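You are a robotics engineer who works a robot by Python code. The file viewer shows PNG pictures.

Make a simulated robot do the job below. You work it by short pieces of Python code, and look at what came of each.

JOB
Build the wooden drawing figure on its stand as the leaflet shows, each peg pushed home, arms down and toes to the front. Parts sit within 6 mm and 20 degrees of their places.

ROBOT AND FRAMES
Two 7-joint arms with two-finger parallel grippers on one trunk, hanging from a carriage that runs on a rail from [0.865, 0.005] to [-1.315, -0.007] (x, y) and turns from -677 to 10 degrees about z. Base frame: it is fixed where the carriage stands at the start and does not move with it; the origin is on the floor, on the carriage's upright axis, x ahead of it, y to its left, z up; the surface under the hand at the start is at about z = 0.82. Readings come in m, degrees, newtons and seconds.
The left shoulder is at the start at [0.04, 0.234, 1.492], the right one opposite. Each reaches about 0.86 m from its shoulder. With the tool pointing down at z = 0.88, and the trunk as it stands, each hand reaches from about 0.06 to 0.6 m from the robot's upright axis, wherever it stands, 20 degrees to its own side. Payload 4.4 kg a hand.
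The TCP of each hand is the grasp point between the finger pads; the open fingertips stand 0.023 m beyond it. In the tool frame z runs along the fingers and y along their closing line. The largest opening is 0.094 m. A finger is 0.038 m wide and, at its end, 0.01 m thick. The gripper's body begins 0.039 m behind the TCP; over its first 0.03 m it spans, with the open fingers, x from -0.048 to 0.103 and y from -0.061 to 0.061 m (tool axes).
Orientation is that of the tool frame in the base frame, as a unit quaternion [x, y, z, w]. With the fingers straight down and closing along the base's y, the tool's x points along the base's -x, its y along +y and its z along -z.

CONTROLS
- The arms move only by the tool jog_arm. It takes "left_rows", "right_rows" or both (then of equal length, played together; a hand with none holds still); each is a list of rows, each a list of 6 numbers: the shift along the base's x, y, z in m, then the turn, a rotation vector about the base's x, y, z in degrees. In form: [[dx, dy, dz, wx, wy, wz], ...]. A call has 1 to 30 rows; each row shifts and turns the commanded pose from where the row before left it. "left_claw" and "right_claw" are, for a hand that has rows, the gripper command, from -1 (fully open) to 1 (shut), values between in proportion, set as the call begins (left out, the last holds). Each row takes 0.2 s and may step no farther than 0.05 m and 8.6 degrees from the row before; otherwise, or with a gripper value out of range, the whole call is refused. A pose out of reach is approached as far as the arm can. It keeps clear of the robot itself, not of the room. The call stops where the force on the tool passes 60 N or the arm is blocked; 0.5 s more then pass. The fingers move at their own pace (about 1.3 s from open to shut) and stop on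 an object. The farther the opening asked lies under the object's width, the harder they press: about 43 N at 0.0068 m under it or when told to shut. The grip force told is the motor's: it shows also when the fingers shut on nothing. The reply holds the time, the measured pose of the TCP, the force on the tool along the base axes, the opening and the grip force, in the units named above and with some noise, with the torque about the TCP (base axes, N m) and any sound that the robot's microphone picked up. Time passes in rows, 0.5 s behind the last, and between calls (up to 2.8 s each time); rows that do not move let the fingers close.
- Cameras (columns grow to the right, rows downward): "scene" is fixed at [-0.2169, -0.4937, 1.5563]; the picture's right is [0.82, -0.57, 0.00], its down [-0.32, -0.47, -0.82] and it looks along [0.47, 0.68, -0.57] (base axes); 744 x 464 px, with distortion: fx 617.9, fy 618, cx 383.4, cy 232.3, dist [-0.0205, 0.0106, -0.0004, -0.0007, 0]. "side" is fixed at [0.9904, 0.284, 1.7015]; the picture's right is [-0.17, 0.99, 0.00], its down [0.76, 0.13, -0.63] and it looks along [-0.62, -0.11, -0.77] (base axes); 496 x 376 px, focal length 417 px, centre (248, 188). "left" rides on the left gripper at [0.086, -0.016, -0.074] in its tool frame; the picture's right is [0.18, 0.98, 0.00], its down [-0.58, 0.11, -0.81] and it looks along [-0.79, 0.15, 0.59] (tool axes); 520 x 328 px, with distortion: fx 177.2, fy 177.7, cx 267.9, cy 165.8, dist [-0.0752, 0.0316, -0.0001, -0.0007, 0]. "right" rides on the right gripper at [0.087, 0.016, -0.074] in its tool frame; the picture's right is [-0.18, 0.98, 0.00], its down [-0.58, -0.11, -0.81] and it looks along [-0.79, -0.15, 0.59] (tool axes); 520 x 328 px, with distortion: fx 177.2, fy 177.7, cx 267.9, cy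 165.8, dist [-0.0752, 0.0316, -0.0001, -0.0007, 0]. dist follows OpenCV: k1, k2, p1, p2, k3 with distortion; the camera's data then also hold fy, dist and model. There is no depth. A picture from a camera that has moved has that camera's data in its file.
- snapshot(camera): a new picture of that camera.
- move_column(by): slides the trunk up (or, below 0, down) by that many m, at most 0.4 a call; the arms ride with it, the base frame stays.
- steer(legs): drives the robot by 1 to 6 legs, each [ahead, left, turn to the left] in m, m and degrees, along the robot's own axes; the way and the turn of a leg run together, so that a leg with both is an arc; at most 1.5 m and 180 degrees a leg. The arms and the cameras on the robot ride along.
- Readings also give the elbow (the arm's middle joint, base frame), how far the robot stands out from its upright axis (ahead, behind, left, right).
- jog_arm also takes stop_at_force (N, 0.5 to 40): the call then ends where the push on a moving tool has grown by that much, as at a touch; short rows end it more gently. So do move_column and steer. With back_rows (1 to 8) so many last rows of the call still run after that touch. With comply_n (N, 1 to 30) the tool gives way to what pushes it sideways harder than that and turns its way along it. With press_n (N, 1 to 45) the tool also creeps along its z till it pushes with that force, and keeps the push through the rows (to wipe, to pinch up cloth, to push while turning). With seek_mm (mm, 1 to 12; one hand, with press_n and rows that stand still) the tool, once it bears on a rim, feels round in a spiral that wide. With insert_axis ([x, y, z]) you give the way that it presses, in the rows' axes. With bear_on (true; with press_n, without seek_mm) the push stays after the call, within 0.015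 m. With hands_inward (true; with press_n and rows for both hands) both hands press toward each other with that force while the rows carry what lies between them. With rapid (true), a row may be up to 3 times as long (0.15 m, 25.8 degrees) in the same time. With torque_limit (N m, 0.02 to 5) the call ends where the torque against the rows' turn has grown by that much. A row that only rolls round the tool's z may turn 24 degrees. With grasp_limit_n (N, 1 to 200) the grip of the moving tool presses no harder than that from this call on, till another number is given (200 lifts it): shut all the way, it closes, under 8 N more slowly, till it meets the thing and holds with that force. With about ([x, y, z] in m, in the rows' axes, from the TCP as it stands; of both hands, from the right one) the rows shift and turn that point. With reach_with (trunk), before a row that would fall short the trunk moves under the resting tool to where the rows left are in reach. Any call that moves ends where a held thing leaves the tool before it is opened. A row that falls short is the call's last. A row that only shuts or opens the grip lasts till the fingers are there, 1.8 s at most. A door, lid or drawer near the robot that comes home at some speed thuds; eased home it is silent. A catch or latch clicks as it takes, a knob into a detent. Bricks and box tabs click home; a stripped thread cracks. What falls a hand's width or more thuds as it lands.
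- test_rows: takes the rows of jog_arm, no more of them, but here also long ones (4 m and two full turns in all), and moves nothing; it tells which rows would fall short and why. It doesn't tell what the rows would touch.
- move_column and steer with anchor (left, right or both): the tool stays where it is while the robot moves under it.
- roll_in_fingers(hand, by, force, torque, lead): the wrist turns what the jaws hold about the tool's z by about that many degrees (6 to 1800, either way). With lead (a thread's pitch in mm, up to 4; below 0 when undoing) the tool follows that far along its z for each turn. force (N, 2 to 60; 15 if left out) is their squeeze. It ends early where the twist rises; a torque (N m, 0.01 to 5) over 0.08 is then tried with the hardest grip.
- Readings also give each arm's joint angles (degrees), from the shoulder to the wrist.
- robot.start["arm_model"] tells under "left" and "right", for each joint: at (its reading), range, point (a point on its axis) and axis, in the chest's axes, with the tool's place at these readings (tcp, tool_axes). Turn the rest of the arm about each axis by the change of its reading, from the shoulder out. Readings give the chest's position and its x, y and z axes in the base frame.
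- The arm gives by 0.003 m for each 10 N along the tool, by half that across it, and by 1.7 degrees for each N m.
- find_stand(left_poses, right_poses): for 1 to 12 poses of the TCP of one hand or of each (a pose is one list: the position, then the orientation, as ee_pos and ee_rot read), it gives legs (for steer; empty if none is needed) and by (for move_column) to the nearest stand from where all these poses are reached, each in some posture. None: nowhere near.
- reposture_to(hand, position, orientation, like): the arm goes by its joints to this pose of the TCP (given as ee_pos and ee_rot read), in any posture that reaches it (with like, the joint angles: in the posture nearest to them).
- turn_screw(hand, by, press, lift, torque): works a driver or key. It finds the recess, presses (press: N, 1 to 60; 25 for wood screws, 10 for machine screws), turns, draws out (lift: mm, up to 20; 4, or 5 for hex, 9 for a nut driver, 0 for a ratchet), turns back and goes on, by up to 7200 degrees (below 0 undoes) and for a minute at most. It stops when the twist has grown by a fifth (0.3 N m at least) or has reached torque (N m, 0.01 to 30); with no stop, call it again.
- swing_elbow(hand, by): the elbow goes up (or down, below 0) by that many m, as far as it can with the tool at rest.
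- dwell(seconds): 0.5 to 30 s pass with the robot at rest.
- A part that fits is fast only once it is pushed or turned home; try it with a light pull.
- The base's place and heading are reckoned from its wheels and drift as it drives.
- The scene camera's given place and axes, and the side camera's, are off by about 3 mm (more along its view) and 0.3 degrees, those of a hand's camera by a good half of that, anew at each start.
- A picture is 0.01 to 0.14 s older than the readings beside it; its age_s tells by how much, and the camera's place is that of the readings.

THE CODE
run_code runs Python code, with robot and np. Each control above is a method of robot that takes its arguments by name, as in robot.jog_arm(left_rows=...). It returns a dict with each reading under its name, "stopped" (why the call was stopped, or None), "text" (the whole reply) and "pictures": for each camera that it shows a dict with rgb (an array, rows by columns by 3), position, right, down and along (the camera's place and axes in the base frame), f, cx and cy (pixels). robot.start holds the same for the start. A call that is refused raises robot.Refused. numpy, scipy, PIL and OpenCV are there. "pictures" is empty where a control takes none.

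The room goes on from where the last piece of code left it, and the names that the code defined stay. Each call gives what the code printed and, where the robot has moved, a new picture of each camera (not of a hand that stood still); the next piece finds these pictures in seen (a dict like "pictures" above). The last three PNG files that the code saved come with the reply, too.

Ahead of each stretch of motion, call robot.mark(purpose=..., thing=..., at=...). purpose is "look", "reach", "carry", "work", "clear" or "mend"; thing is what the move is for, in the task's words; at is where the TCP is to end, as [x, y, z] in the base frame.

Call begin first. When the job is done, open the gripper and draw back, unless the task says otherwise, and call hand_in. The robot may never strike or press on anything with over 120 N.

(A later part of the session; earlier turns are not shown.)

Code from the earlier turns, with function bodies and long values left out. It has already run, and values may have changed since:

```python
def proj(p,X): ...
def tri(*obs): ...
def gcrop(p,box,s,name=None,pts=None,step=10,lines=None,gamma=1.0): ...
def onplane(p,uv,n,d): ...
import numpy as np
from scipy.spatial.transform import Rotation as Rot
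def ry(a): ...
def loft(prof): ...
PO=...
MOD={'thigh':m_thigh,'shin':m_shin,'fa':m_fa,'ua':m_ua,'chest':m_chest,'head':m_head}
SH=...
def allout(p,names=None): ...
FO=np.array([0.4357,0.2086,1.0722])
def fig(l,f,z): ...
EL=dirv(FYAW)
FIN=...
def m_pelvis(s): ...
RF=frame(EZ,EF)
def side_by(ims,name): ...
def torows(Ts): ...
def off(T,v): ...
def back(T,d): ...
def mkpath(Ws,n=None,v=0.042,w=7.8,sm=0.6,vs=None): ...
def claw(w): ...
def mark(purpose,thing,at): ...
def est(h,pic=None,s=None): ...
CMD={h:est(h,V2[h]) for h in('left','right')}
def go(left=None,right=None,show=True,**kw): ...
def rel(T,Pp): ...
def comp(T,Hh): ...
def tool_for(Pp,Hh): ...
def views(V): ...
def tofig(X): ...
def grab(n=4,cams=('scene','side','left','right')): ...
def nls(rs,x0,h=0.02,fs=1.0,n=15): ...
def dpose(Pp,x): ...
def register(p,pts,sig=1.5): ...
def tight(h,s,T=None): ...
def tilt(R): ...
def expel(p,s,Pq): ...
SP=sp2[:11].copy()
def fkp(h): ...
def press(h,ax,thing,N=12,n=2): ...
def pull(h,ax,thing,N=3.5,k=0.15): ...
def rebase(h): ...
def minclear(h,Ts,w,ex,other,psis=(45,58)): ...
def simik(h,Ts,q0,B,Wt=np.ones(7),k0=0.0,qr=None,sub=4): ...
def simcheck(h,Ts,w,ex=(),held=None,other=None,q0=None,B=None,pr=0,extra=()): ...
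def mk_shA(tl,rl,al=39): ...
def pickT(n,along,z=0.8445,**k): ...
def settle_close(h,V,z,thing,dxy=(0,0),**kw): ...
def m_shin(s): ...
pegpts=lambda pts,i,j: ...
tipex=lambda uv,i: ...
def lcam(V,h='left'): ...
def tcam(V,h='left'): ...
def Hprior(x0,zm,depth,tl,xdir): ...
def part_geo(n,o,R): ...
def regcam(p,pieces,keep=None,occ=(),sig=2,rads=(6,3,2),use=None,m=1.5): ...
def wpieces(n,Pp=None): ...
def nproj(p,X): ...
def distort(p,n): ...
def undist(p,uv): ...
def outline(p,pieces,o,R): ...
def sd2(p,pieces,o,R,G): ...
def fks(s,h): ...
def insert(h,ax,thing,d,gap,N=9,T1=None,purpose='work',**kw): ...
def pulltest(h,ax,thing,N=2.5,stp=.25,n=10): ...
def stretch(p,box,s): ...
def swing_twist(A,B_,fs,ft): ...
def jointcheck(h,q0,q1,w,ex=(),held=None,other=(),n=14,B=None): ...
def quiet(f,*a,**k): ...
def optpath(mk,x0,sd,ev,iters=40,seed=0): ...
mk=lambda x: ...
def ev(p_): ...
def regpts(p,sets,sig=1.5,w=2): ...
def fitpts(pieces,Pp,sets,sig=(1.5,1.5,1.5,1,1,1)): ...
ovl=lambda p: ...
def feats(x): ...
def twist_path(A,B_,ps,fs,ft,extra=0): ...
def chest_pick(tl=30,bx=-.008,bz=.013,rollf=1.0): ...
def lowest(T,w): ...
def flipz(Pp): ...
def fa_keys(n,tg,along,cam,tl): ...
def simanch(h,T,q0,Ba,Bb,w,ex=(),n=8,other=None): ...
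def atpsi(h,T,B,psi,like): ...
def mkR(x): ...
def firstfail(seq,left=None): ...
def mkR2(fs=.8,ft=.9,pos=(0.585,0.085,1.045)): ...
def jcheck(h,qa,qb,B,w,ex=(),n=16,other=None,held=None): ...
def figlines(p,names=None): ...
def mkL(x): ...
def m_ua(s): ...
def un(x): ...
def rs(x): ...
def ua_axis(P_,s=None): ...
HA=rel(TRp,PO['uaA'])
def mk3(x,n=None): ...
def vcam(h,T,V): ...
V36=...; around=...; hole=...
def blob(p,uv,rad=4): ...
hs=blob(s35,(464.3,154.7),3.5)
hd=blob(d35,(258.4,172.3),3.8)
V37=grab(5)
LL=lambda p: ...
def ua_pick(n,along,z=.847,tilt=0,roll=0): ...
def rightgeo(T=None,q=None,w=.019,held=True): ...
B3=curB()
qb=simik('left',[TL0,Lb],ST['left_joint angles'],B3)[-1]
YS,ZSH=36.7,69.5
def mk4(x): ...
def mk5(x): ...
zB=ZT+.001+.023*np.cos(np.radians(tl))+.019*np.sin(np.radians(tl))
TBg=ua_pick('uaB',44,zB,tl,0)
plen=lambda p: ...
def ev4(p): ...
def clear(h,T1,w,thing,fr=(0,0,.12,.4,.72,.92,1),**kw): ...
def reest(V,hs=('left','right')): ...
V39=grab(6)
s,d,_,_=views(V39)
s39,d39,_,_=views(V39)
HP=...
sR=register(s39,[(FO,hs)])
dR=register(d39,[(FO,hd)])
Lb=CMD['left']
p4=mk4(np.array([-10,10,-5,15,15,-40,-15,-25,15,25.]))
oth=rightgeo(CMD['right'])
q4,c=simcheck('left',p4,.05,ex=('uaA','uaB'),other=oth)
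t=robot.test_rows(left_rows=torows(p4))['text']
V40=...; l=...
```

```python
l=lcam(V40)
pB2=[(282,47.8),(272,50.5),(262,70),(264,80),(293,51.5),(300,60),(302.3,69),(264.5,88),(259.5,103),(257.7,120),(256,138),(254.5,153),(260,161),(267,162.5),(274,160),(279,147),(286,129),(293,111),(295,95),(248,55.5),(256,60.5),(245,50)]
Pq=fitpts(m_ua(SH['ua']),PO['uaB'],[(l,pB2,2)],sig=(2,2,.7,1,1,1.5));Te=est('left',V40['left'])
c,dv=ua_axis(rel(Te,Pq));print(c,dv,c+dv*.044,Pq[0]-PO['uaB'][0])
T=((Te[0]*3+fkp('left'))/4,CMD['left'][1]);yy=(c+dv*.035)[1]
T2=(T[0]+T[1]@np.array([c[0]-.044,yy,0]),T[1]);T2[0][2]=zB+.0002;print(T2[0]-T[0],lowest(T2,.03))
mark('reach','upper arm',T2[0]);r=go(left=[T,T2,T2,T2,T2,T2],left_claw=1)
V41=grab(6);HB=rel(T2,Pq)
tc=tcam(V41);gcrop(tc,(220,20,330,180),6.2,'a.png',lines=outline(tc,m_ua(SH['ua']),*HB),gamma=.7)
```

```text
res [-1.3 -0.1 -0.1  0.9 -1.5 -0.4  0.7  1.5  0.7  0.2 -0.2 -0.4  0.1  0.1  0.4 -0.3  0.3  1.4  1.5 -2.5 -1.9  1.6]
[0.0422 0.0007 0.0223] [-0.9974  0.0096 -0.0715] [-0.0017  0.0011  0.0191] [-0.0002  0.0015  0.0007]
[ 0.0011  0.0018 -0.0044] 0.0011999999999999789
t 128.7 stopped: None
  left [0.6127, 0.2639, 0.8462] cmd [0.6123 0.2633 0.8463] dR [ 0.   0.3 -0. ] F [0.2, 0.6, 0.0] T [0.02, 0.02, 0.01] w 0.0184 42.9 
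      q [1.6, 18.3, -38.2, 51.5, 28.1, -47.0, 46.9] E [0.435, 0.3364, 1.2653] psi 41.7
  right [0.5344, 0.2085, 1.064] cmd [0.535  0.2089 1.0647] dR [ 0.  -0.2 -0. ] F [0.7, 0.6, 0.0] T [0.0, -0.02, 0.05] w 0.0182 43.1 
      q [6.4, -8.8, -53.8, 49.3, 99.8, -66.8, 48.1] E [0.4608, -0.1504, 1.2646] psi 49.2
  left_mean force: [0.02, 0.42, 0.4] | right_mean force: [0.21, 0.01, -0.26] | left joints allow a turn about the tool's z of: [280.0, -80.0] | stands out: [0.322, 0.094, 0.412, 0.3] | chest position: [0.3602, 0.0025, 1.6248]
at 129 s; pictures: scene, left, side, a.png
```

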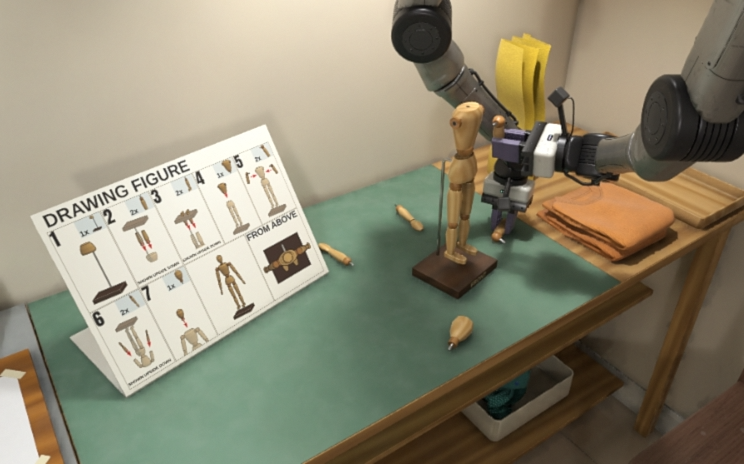

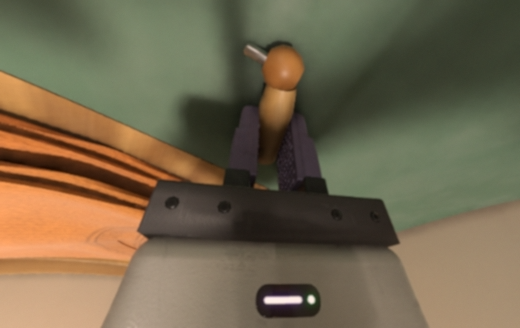

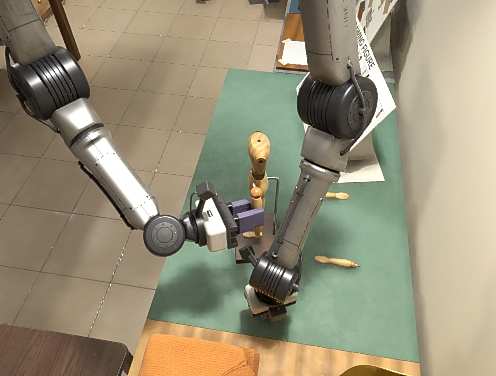

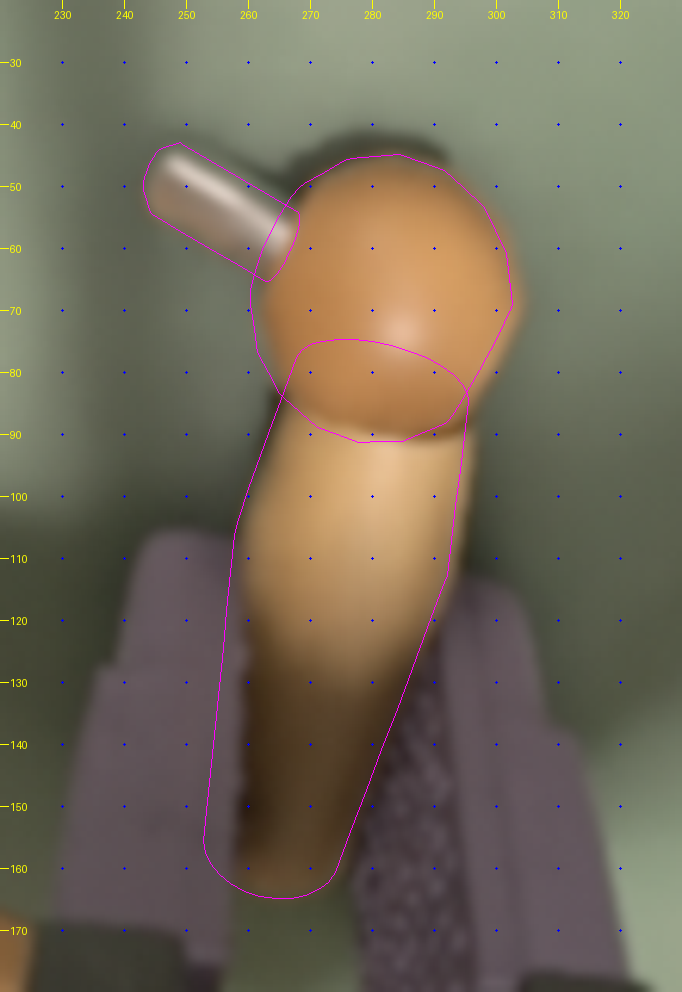

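```python
pc=m_ua(SH['ua'])
pB3=[(282,46.3),(272,49),(262.5,70),(264.5,80),(294,49.5),(301.5,59),(304.3,69),(264.5,89),(259.3,106),(262,162.5),(268,164),(274.5,161.5),(280,147),(287,129),(293.5,111),(296,95),(248,54.7),(256,59.7),(244,49)]
HB=fitpts(pc,HB,[(tc,pB3,2)],sig=(1.5,1,.6,1.5,1,1.5));print(HB[0],HB[1].T,ua_axis(HB))
tr=tcam(V41,'right')
pA3=[(246,50.8),(238,52),(231,56.5),(226.7,65),(227,80),(233,90.5),(256,54),(263,60),(267.7,69),(240,98),(241,108),(242.3,115),(277,106),(273.5,97),(269.5,87),(266,163),(271,164.3),(277,163),(210,75.3),(218,76.6),(224,77.5),(204.8,69.5),(211,63),(222,64.8)]
HA=fitpts(pc,HA,[(tr,pA3,2.5)],sig=(1.5,1,.6,2,1,1.5));print(HA[0],HA[1].T,ua_axis(HA))
s,d,_,_=views(V39);PA=comp(CMD['right'],HA);l37=lcam(V37);l36=lcam(V36)
side_by([gcrop(tc,(230,30,320,170),5,lines=outline(tc,pc,*HB),gamma=.7),gcrop(tr,(195,35,295,175),5,lines=outline(tr,pc,*HA),gamma=.7),gcrop(tr,(195,35,295,175),5,gamma=.7)],'a.png')
side_by([around(p,PA[0],rd,size=460,step=5,gamma=.7,lines=outline(p,pc,*PA)) for p,rd in((s,16),(d,16),(l37,30),(l36,30))],'b.png')
```

```text
res [-1.6  0.2 -1.   0.2 -1.5 -1.1  0.8  1.  -0.1 -1.2  0.3  1.1 -0.2 -0.1 -0.1  0.8 -1.6 -1.3  1.9]
[ 0.0462 -0.0096  0.0224] [[-0.9852 -0.1687  0.0306]
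 [ 0.0404 -0.4016 -0.9149]
 [ 0.1667 -0.9001  0.4025]] (array([0.0444, 0.0003, 0.018 ]), array([-0.9988,  0.0104, -0.0486]))
res [-0.9 -0.1  0.6 -1.1 -2.1 -1.2 -2.2 -1.4  0.1  0.2  1.6  1.1  0.6  0.7  0.6 -1.   0.1  0.8 -0.1  0.1  0.   3.2  0.9  0.3]
[ 0.0462 -0.0109  0.0168] [[-0.9797 -0.1878  0.0708]
 [-0.0157 -0.2797 -0.96  ]
 [ 0.2001 -0.9415  0.271 ]] (array([ 0.044 , -0.0005,  0.0138]), array([-0.9999, -0.0002,  0.0164]))
at 129 s; pictures: a.png, b.png
```

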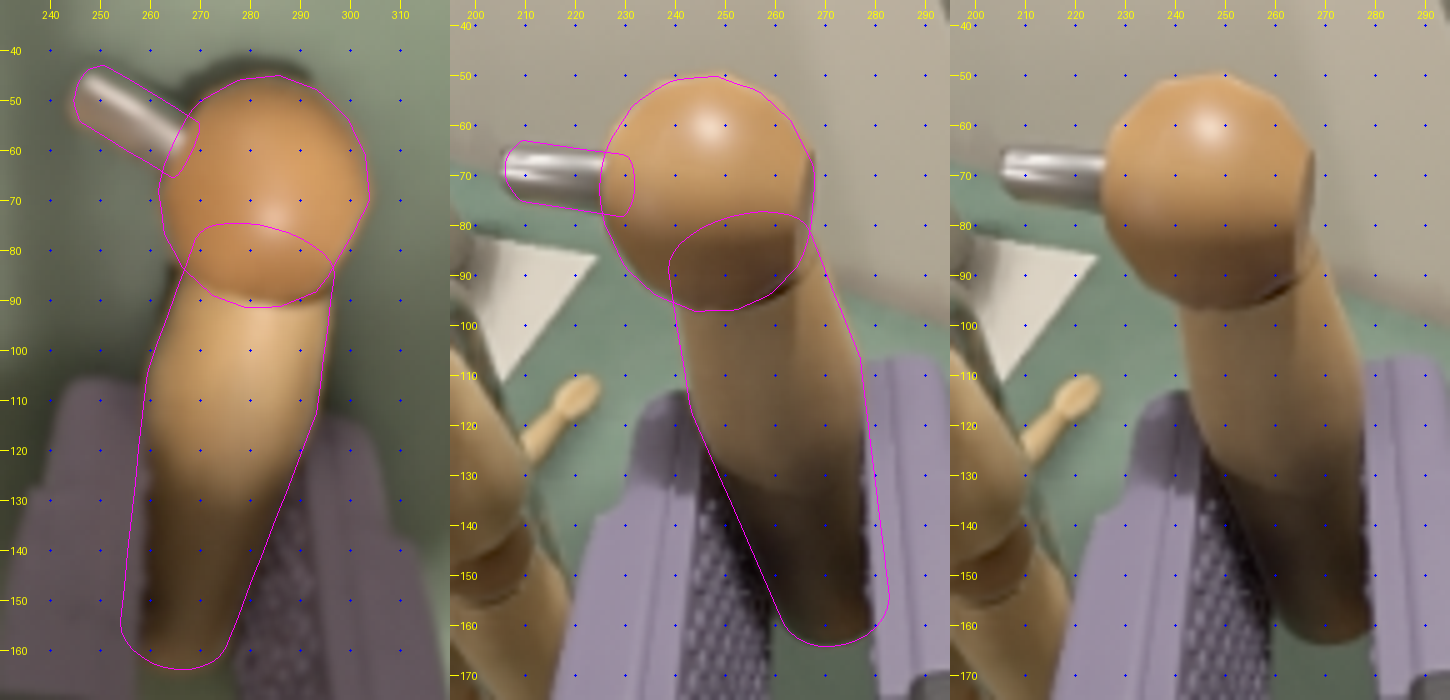

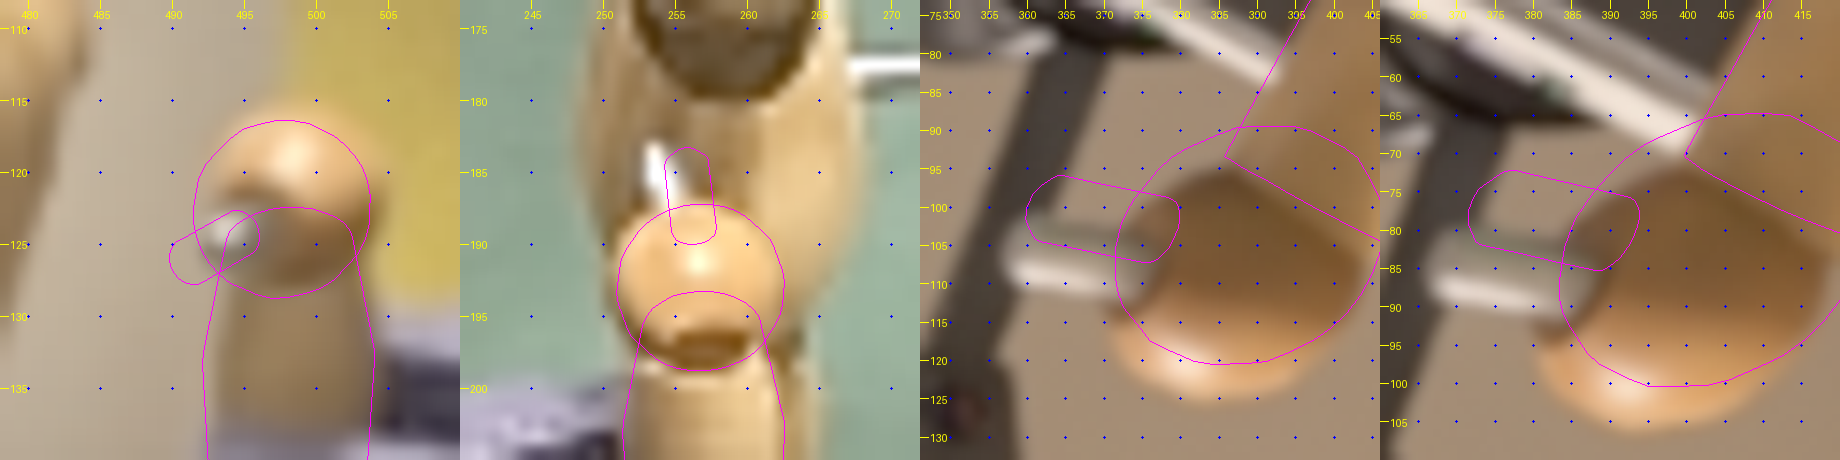

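```python
def flats(p,P_,s=None):
    s=SH['ua'] if s is None else s;rf=np.sqrt(s[0]**2-s[1]**2);return [proj(p,np.array(hole(P_[0]-P_[1][:,2]*k*s[1]*1e-3,P_[1],rf))) for k in(0,2)]
V41b=grab(12,('left','right'));tc=tcam(V41b);tr=tcam(V41b,'right')
side_by([gcrop(tr,(200,45,275,102),12,gamma=.8,step=5),gcrop(tc,(238,38,313,95),12,gamma=.8,step=5)],'a.png')
side_by([gcrop(tr,(200,45,275,102),12,gamma=.8,step=5,lines=flats(tr,HA)),gcrop(tc,(238,38,313,95),12,gamma=.8,step=5,lines=flats(tc,HB))],'b.png')
side_by([around(p,PA[0]-PA[1][:,2]*.005,rd,size=460,step=5,gamma=.7,lines=flats(p,PA)) for p,rd in((s,11),(d,11),(l37,30),(l36,30))],'c.png')
```

```text
at 129 s; pictures: a.png, b.png, c.png
```

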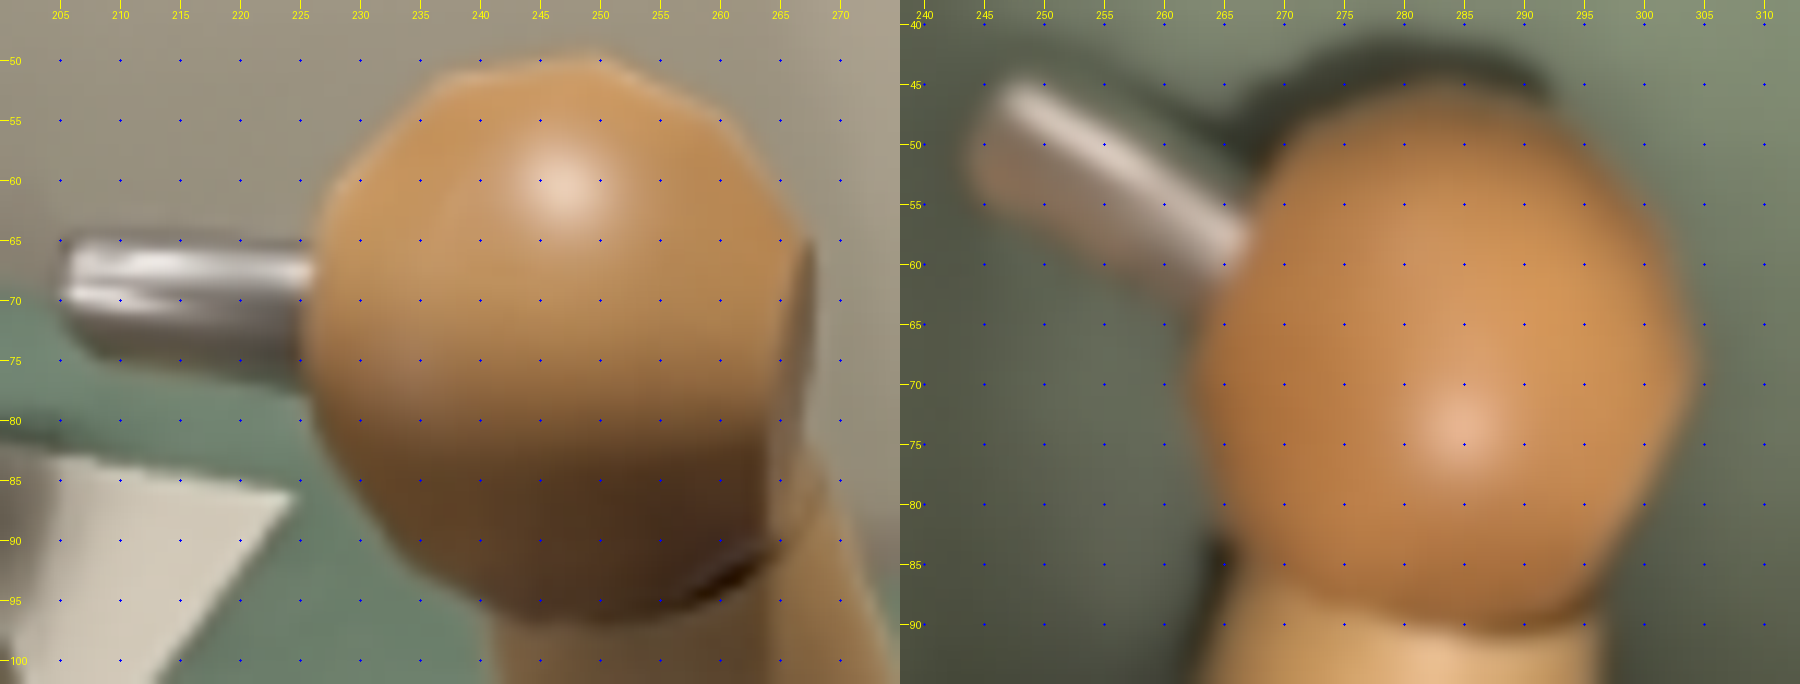

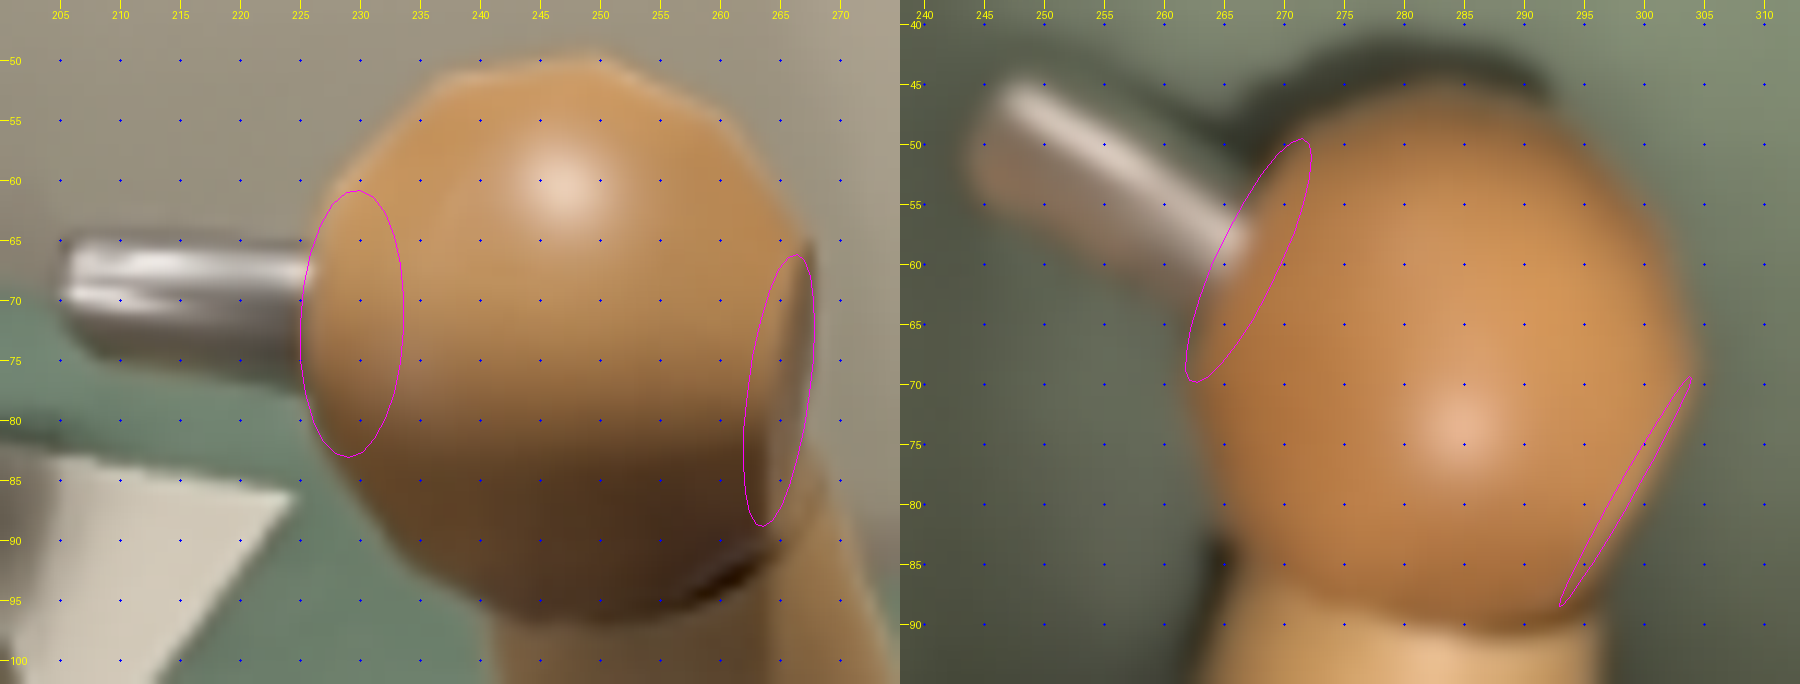

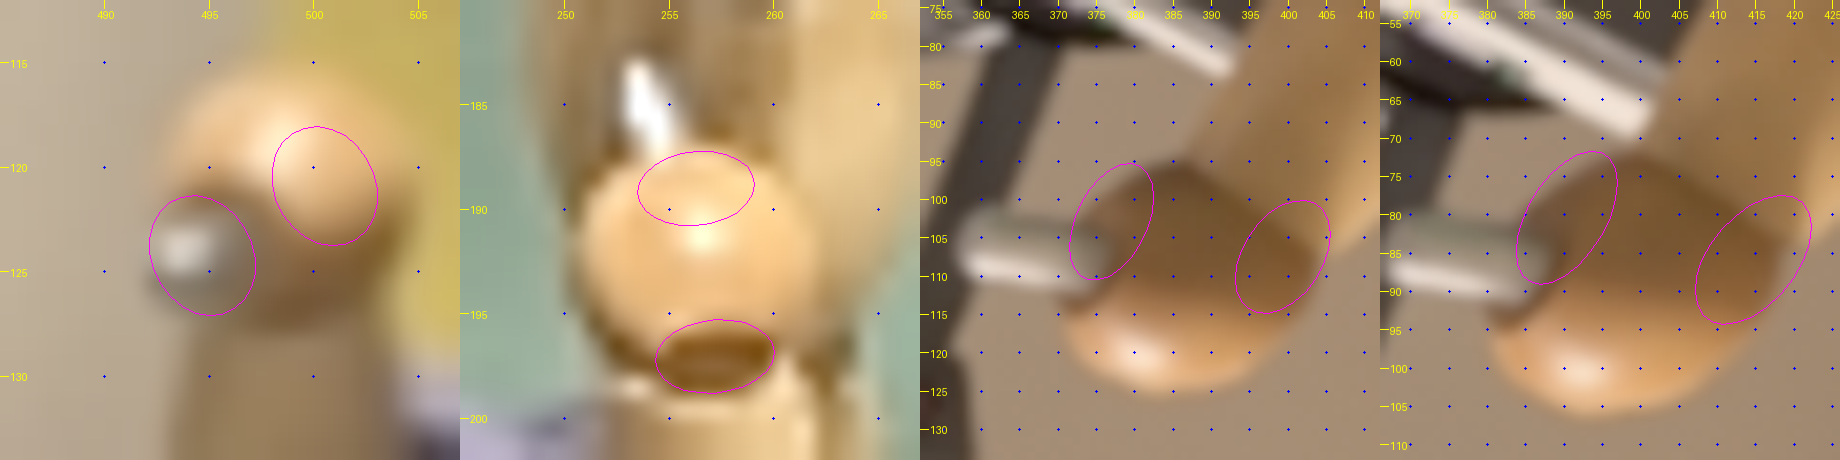

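```python
def m_ua(s):
    rb,zc,r0,rm,zm,r1,L,ang,pl_,pr,dz=s
    Q=ry(-np.radians(90-ang))
    us=np.linspace(-1,1,6)*np.arcsin(min(zc/rb,.999))
    return [loft([(0,pr),(pl_,pr)]),loft([(-zc+rb*np.sin(u),rb*np.cos(u)) for u in us]),loft([(-rb*0.5,r0),(-zm,rm),(-L,r1)])@Q.T+[0,0,-(zc+dz)*1e-3]]
MOD['ua']=m_ua;s0=SH['ua'].copy();s0[0]=10.9;s0[8]=11.8
pA3=np.array([(249.5,49.7),(243,50.5),(237,51.3),(232,55.6),(227.8,60.3),(226.2,80.5),(230,86.5),(234,92),(255,52),(260,54.4),(264,60),(267.8,66),(240.7,98),(241.3,108),(242.3,115),(277,106),(273.5,97),(269.3,87),(266,163),(271,164.3),(277,163),(210,75.4),(217,76.5),(223,77.6),(204.8,69.5),(205,66),(208,63.8),(215,64.2),(223,64.8)])
fA=np.array([(265.7,70),(264.7,75),(264,80),(263.9,85),(268,70),(267.7,75),(267.1,80)])
bA=np.array([(243,96.5),(250,97),(256,96.3),(261,93)])
pB3=np.array([(283,45.2),(271,49),(262,69.5),(264.5,80),(293,49),(301,57.5),(304.3,68),(301,76),(297.5,83.5),(268,54),(264.5,89),(259.3,106),(262,162.5),(268,164),(274.5,161.5),(280,147),(287,129),(293.5,111),(296,95),(247,56),(254,59.7),(260,63),(243.3,51),(245.5,46.3)])
tA=[(tA_,cam) for tA_,cam in[((493.0,125.0),s),((254.3,184.3),d),((360.5,105.5),l37),((370,84.7),l36)]]
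cA=[((498.5,121.8),s),((256.5,193),d),((386.7,110.3),l37),((399.5,89.3),l36)]
def rs(x):
    sh=s0+x[12:23];pc=m_ua(sh);A_=dpose(HA,x[:6]);B_=dpose(HB,x[6:12]);k=len(pc[1])//6
    r=[sd2(tr,pc,*A_,pA3)*3,sd2(tr,[pc[1][:k]],*A_,fA)*4,sd2(tr,[pc[1]],*A_,bA)*2,sd2(tc,pc,*B_,pB3)*2]
    W=comp(CMD['right'],A_);tip=W[0]+W[1][:,2]*sh[8]*1e-3;cen=W[0]-W[1][:,2]*sh[1]*1e-3
    for (t_,cam),(c_,_),w in zip(tA,cA,(2.5,2.5,1,1)): r.append((proj(cam,tip)[0]-proj(cam,cen)[0]-(np.array(t_)-c_))*w)
    for H_,z0 in((A_,.0141),(B_,.0168)):
        c,dv=ua_axis(H_,sh);q=c+dv*.028;r.append([q[1]/.0005,(q[2]-z0)/.0008,dv[1]/.015])
    r.append([(np.degrees(np.arcsin(B_[1][2,2]))-17)/4])
    return np.r_[np.concatenate(r),x[:12]/np.array([3,3,3,10,1.5,3]*2),x[12:23]/np.array([.5,.5,.5,.3,2,.3,1,1.5,.5,.2,.5])]
rr=nls(rs,np.zeros(23),n=30);print(rr.x,np.round(rr.fun[:-23],1));print(np.sqrt(np.diag(np.linalg.inv(rr.jac.T@rr.jac))).round(2))
sh=s0+rr.x[12:];HA2=dpose(HA,rr.x[:6]);HB2=dpose(HB,rr.x[6:12]);print(sh)
for H_ in(HA2,HB2): print(H_[0],H_[1].T,np.degrees(np.arcsin(H_[1][2,2])),ua_axis(H_,sh))
pc=m_ua(sh)
side_by([gcrop(tr,(200,45,285,112),10,gamma=.8,step=5,lines=flats(tr,HA2,sh)+outline(tr,pc,*HA2)),gcrop(tc,(233,38,318,105),10,gamma=.8,step=5,lines=flats(tc,HB2,sh)+outline(tc,pc,*HB2))],'b.png')
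```

```text
[ 0.8101  0.2509 -1.6114  5.7235  0.5554  2.1007  0.3905 -0.3585 -1.2642  8.3382  0.2633  2.3783 -0.024   0.0041 -0.1375 -0.013  -1.2136 -0.0111 -0.0895
  2.2795 -0.2798 -0.1072 -0.2729] [ 1.  -2.7  2.   0.1  1.1 -0.  -1.2  0.2 -1.2  1.3 -1.1 -0.1 -1.5  0.7  0.5 -0.5 -0.3 -0.2 -1.1  0.1  0.7 -0.5  0.   1.  -0.3 -0.  -1.6 -0.1  1.2 -0.9 -0.2
  0.5  0.1 -0.  -0.  -0.  -0.2 -0.7  1.6  1.1  0.1  0.4 -0.6 -0.6 -2.1 -1.6  0.2 -0.1  1.   0.   0.7 -0.2 -1.1  0.4  1.  -0.3  0.1 -0.2  1.5  0.1 -0.3 -0.5
  1.1  0.  -0.   1.   0.4 -0.7 -1.  -0.2 -0.2 -1.1 -0.6 -0.4  0.   1.2 -0.1  0.9 -0.4]
[0.3  0.25 0.69 0.61 0.74 0.43 0.32 0.15 0.76 1.88 0.96 0.69 0.09 0.11 0.22 0.17 1.11 0.28 0.76 0.65 0.17 0.08 0.19]
[10.876   9.4246  7.5269 10.489  20.9421  8.6395 64.6243 13.548  11.5202  2.7696  1.3993]
[ 0.047  -0.0106  0.0152] [[-0.9714 -0.2301  0.0593]
 [-0.0167 -0.1831 -0.9829]
 [ 0.237  -0.9558  0.1741]] 10.024372048518263 (array([ 0.0444, -0.0003,  0.0133]), array([-0.9999,  0.0002,  0.0169]))
[ 0.0466 -0.01    0.0212] [[-0.9772 -0.2123  0.0073]
 [ 0.0499 -0.2628 -0.9636]
 [ 0.2065 -0.9412  0.2674]] 15.507185830277802 (array([0.0444, 0.0002, 0.0183]), array([-0.9984,  0.0141, -0.0555]))
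at 129 s; pictures: b.png
```

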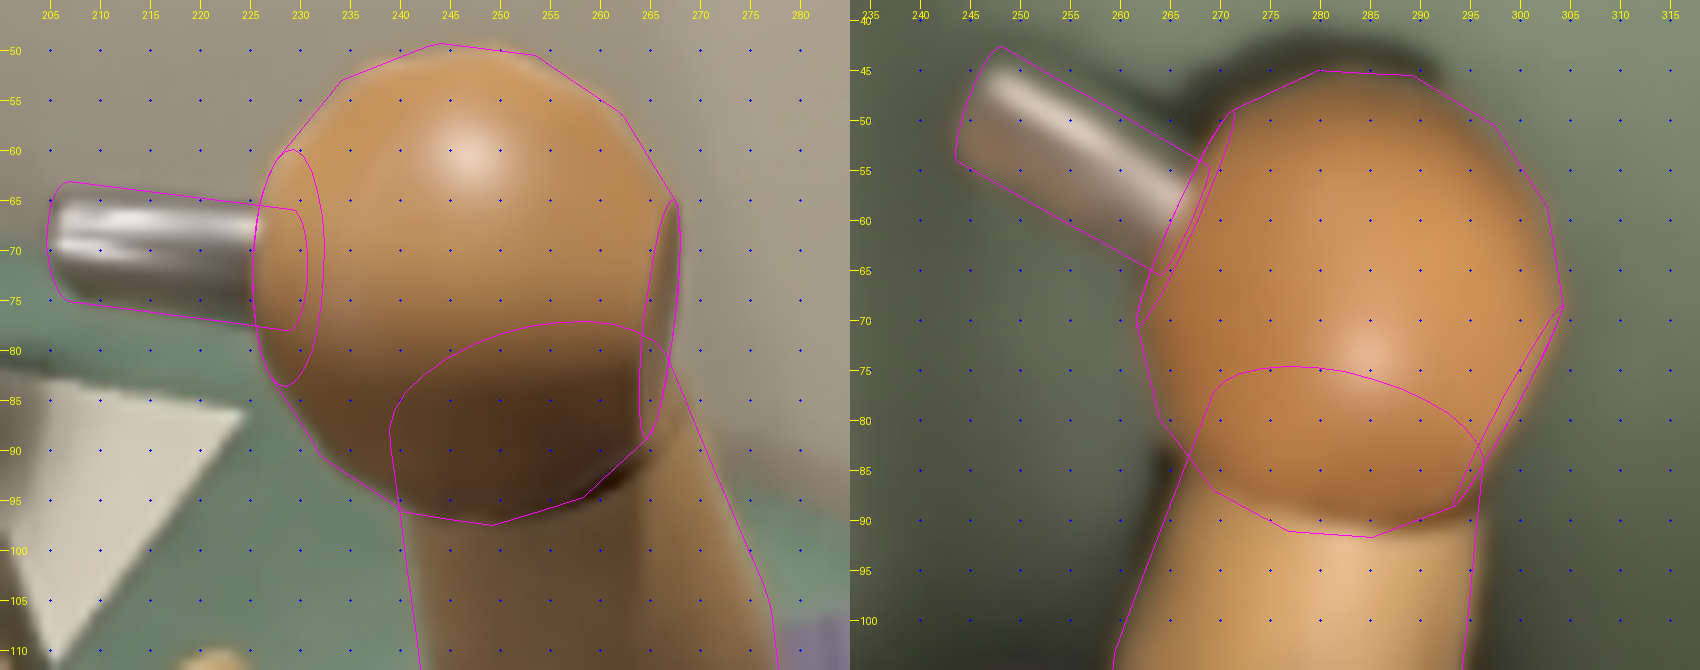

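```python
SH['ua']=sh;HA,HB=HA2,HB2;ZSH=69.8
FIN['uaR']=(fig(-YS,0.3,ZSH),FIN['uaR'][1]);FIN['uaL']=(fig(YS,0,ZSH),FIN['uaL'][1])
TAi=tool_for(FIN['uaL'],HA);TBi=tool_for(FIN['uaR'],HB)
TApre=off(TAi,EL*.018+[0,.001,0]);TBpre=off(TBi,-EL*.018+[0,.001,.001])
print(tofig(TAi[0]),TAi[1].T,tofig(TBi[0]),TBi[1].T)
# true clearance of the inner fingers to the chest hull
from scipy.spatial import ConvexHull
def hull_d(P,pieces):
    return np.min([ (P@ConvexHull(X).equations[:,:3].T+ConvexHull(X).equations[:,3]).max(1) for X in pieces],0)
def fingerpts(T,w):
    P=[[x,sy*(w/2+th),z] for x in np.linspace(-.019,.019,9) for sy in(1,-1) for z,th in[(.023,.008),(.018,.009),(.012,.009),(.005,.009),(.002,.013),(-.005,.013),(-.015,.013),(-.025,.015)]];return T[0]+np.array(P)@T[1].T
body=wpieces('chest')+[FO+X@RF.T for X in m_pelvis(SP)]
for T in(TAi,TBi): print([round(hull_d(fingerpts(T,w),body).min()*1e3,1) for w in(.0183,.024,.028)])
TBg=CMD['left']
def mk5(x,n=None):
    Ws,tw=twist_path(TBg[1],TBi[1],[np.array((0.54,0.34,.95))+x[:3]*1e-3,np.array((0.41,0.33,1.05))+x[3:6]*1e-3,back(TBpre,.035)[0]-EL*.006+x[10:13]*1e-3],np.array([.3,.7,1])+np.r_[x[6:8],0]/100,np.array([.3,.7,1])+np.r_[x[8:10],0]/100,0)
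    return mkpath([TBg,off(TBg,[0,.008,.03])]+Ws+[off(TBpre,-EL*.004),TBpre],vs=[.022,.042,.042,.036,.018,.006],n=n)
for x in([0]*13,[0,0,0,0,0,0,10,10,-10,-10,0,0,0],[0,0,0,0,-10,0,15,15,-15,-15,0,0,0],[0,0,0,0,-10,0,20,20,-20,-20,0,0,0]):
    p=mk5(np.array(x,float));q5,_=simcheck('left',p[:-3],.02,ex=('uaA','uaB'),other=oth,held=('uaB',HB));print(plen(p))
```

```text
[60.6605 13.8009 27.5176] [[-0.2341 -0.041   0.9714]
 [ 0.8834  0.4082  0.2301]
 [-0.4059  0.912  -0.0593]] [-61.3994 -15.1614  26.509 ] [[ 0.1884  0.0982  0.9772]
 [-0.8501 -0.4819  0.2123]
 [ 0.4918 -0.8707 -0.0073]]
[np.float64(8.9), np.float64(6.3), np.float64(4.5)]
[np.float64(8.4), np.float64(5.8), np.float64(4.0)]
left n 20 step 0.026 7.8 err 0.0008 maxdq 10 minmargin 11 min|q6| 38 qend [-55  22  -5  86 138 -73  36] psi 17 
    grip (0.0358, 'tip', 'rod', 17) arm (0.0541, 'fore', 'chest', 0) part (0.0213, 'uaB peg', 'chest', 20) other (0.0124, 'cam', 'uaA', 5)
0.4782117384113116
left n 21 step 0.024 7.6 err 0.0008 maxdq 15 minmargin 11 min|q6| 36 qend [-55  26 -11  86 144 -70  32] psi 25 
    grip (0.0356, 'tip', 'rod', 18) arm (0.0541, 'fore', 'chest', 0) part (0.0208, 'uaB peg', 'chest', 21) other (0.0219, 'bracket', 'uaA', 4)
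0.47860357845624385
left n 21 step 0.024 7.8 err 0.0008 maxdq 16 minmargin 12 min|q6| 35 qend [-54  28 -13  85 147 -69  30] psi 28 
    grip (0.0306, 'tip', 'rod', 17) arm (0.0541, 'fore', 'chest', 0) part (0.0217, 'uaB peg', 'chest', 21) other (0.022, 'fore', 'tip', 0)
0.47282953827610263
left n 22 step 0.024 7.8 err 0.0008 maxdq 17 minmargin 12 min|q6| 34 qend [-54  30 -16  85 150 -68  28] psi 31 
    grip (0.0294, 'tip', 'rod', 18) arm (0.0535, 'wrist', 'leaflet', 19) part (0.0216, 'uaB peg', 'chest', 22) other (0.022, 'fore', 'tip', 0)
0.47326154899982414
at 129 s; pictures: none, as the robot has not moved
```

```python
pl=mk5(np.array([0,6,-4,0,-4,0,12,11,-12,-11,0,0,0.]));n=len(pl)-1
pr_=mkpath([CMD['right'],off(TApre,EL*.006+[0,0,-.002]),TApre],n=10,vs=[.008,.003]);pr_=[CMD['right']]*(n-10)+pr_
qr,c1=simcheck('right',pr_,.019,ex=('uaA','uaB'),held=('uaA',HA))
og=[rightgeo(T,q) for q,T in zip(qr,pr_)]
ql,c2=simcheck('left',pl,.019,ex=('uaA','uaB'),other=og,held=('uaB',HB))
t=robot.test_rows(left_rows=torows(pl),right_rows=torows(pr_))['text'];print(t)
if t.startswith('every') and min(c1,c2)>.004:
    mark('carry','upper arms',TBi[0])
    r=go(left=pl,right=pr_)
    V42=grab(10);reest(V42)
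    s,d,_,_=views(V42);l=lcam(V42);r_=lcam(V42,'right');PA=comp(est('right',V42['right']),HA);PB=comp(est('left',V42['left']),HB)
    LL=lambda p:figlines(p,['chest'])+outline(p,pc,*PA)+outline(p,pc,*PB)+[proj(p,np.array(hole(*FIN[k],3.2))) for k in('uaL','uaR')]
    side_by([around(p,X,rd,lines=LL(p),step=5,size=900,gamma=.7) for p,X,rd in((l,fig(-45,0,ZSH),55),(r_,fig(45,0,ZSH),55))],'a.png')
    side_by([around(p,fig(0,0,ZSH),rd,lines=LL(p),step=5,size=900,gamma=.8) for p,rd in((s,38),(d,38))],'b.png')
```

```text
right n 24 step 0.007 1.1 err 0.0009 maxdq 3 minmargin 14 min|q6| 59 qend [  0  -4 -55  66  96 -59  55] psi 49 
    grip (0.0255, 'tip', 'chest', 24) arm (0.1, None, None, 0) part (0.0061, 'uaA peg', 'chest', 24) other (0.1, None, None, 0)
left n 24 step 0.024 7.6 err 0.0008 maxdq 15 minmargin 11 min|q6| 36 qend [-53  26 -13  88 144 -67  33] psi 26 
    grip (0.0237, 'tip', 'chest', 24) arm (0.0541, 'fore', 'chest', 0) part (0.0057, 'uaB peg', 'chest', 24) other (0.022, 'fore', 'tip', 0)
every row is in reach
t 133.9 stopped: None
  left [0.3572, 0.2043, 1.1002] cmd [0.355  0.2052 1.0997] dR [-0.2 -0.  -0.2] F [0.1, 0.3, -0.2] T [0.02, -0.02, -0.02] w 0.0184 42.9 
      q [-52.8, 25.9, -13.1, 87.5, 144.2, -66.8, 33.4] E [0.1446, 0.3912, 1.396] psi 26.5
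  right [0.5161, 0.2162, 1.098] cmd [0.5154 0.2152 1.0997] dR [-0.1 -0.   0.3] F [0.3, -1.1, 0.5] T [-0.02, -0.01, 0.02] w 0.0182 42.9 
      q [0.2, -4.9, -54.6, 64.8, 96.0, -59.2, 54.2] E [0.419, -0.1746, 1.2557] psi 48.9
  left joints allow a turn about the tool's z of: [220.0, -150.0] | right joints allow a turn about the tool's z of: [120.0, -220.0] | stands out: [0.284, 0.296, 0.464, 0.298] | chest position: [0.3617, 0.0027, 1.6256]
left off [ 0.0022 -0.0001  0.0008] [-0.3064 -0.0007 -0.2061]
right off [ 0.0009  0.0009 -0.0009] [-0.1073  0.0095  0.3384]
at 134 s; pictures: scene, right, left, side, a.png, b.png
```

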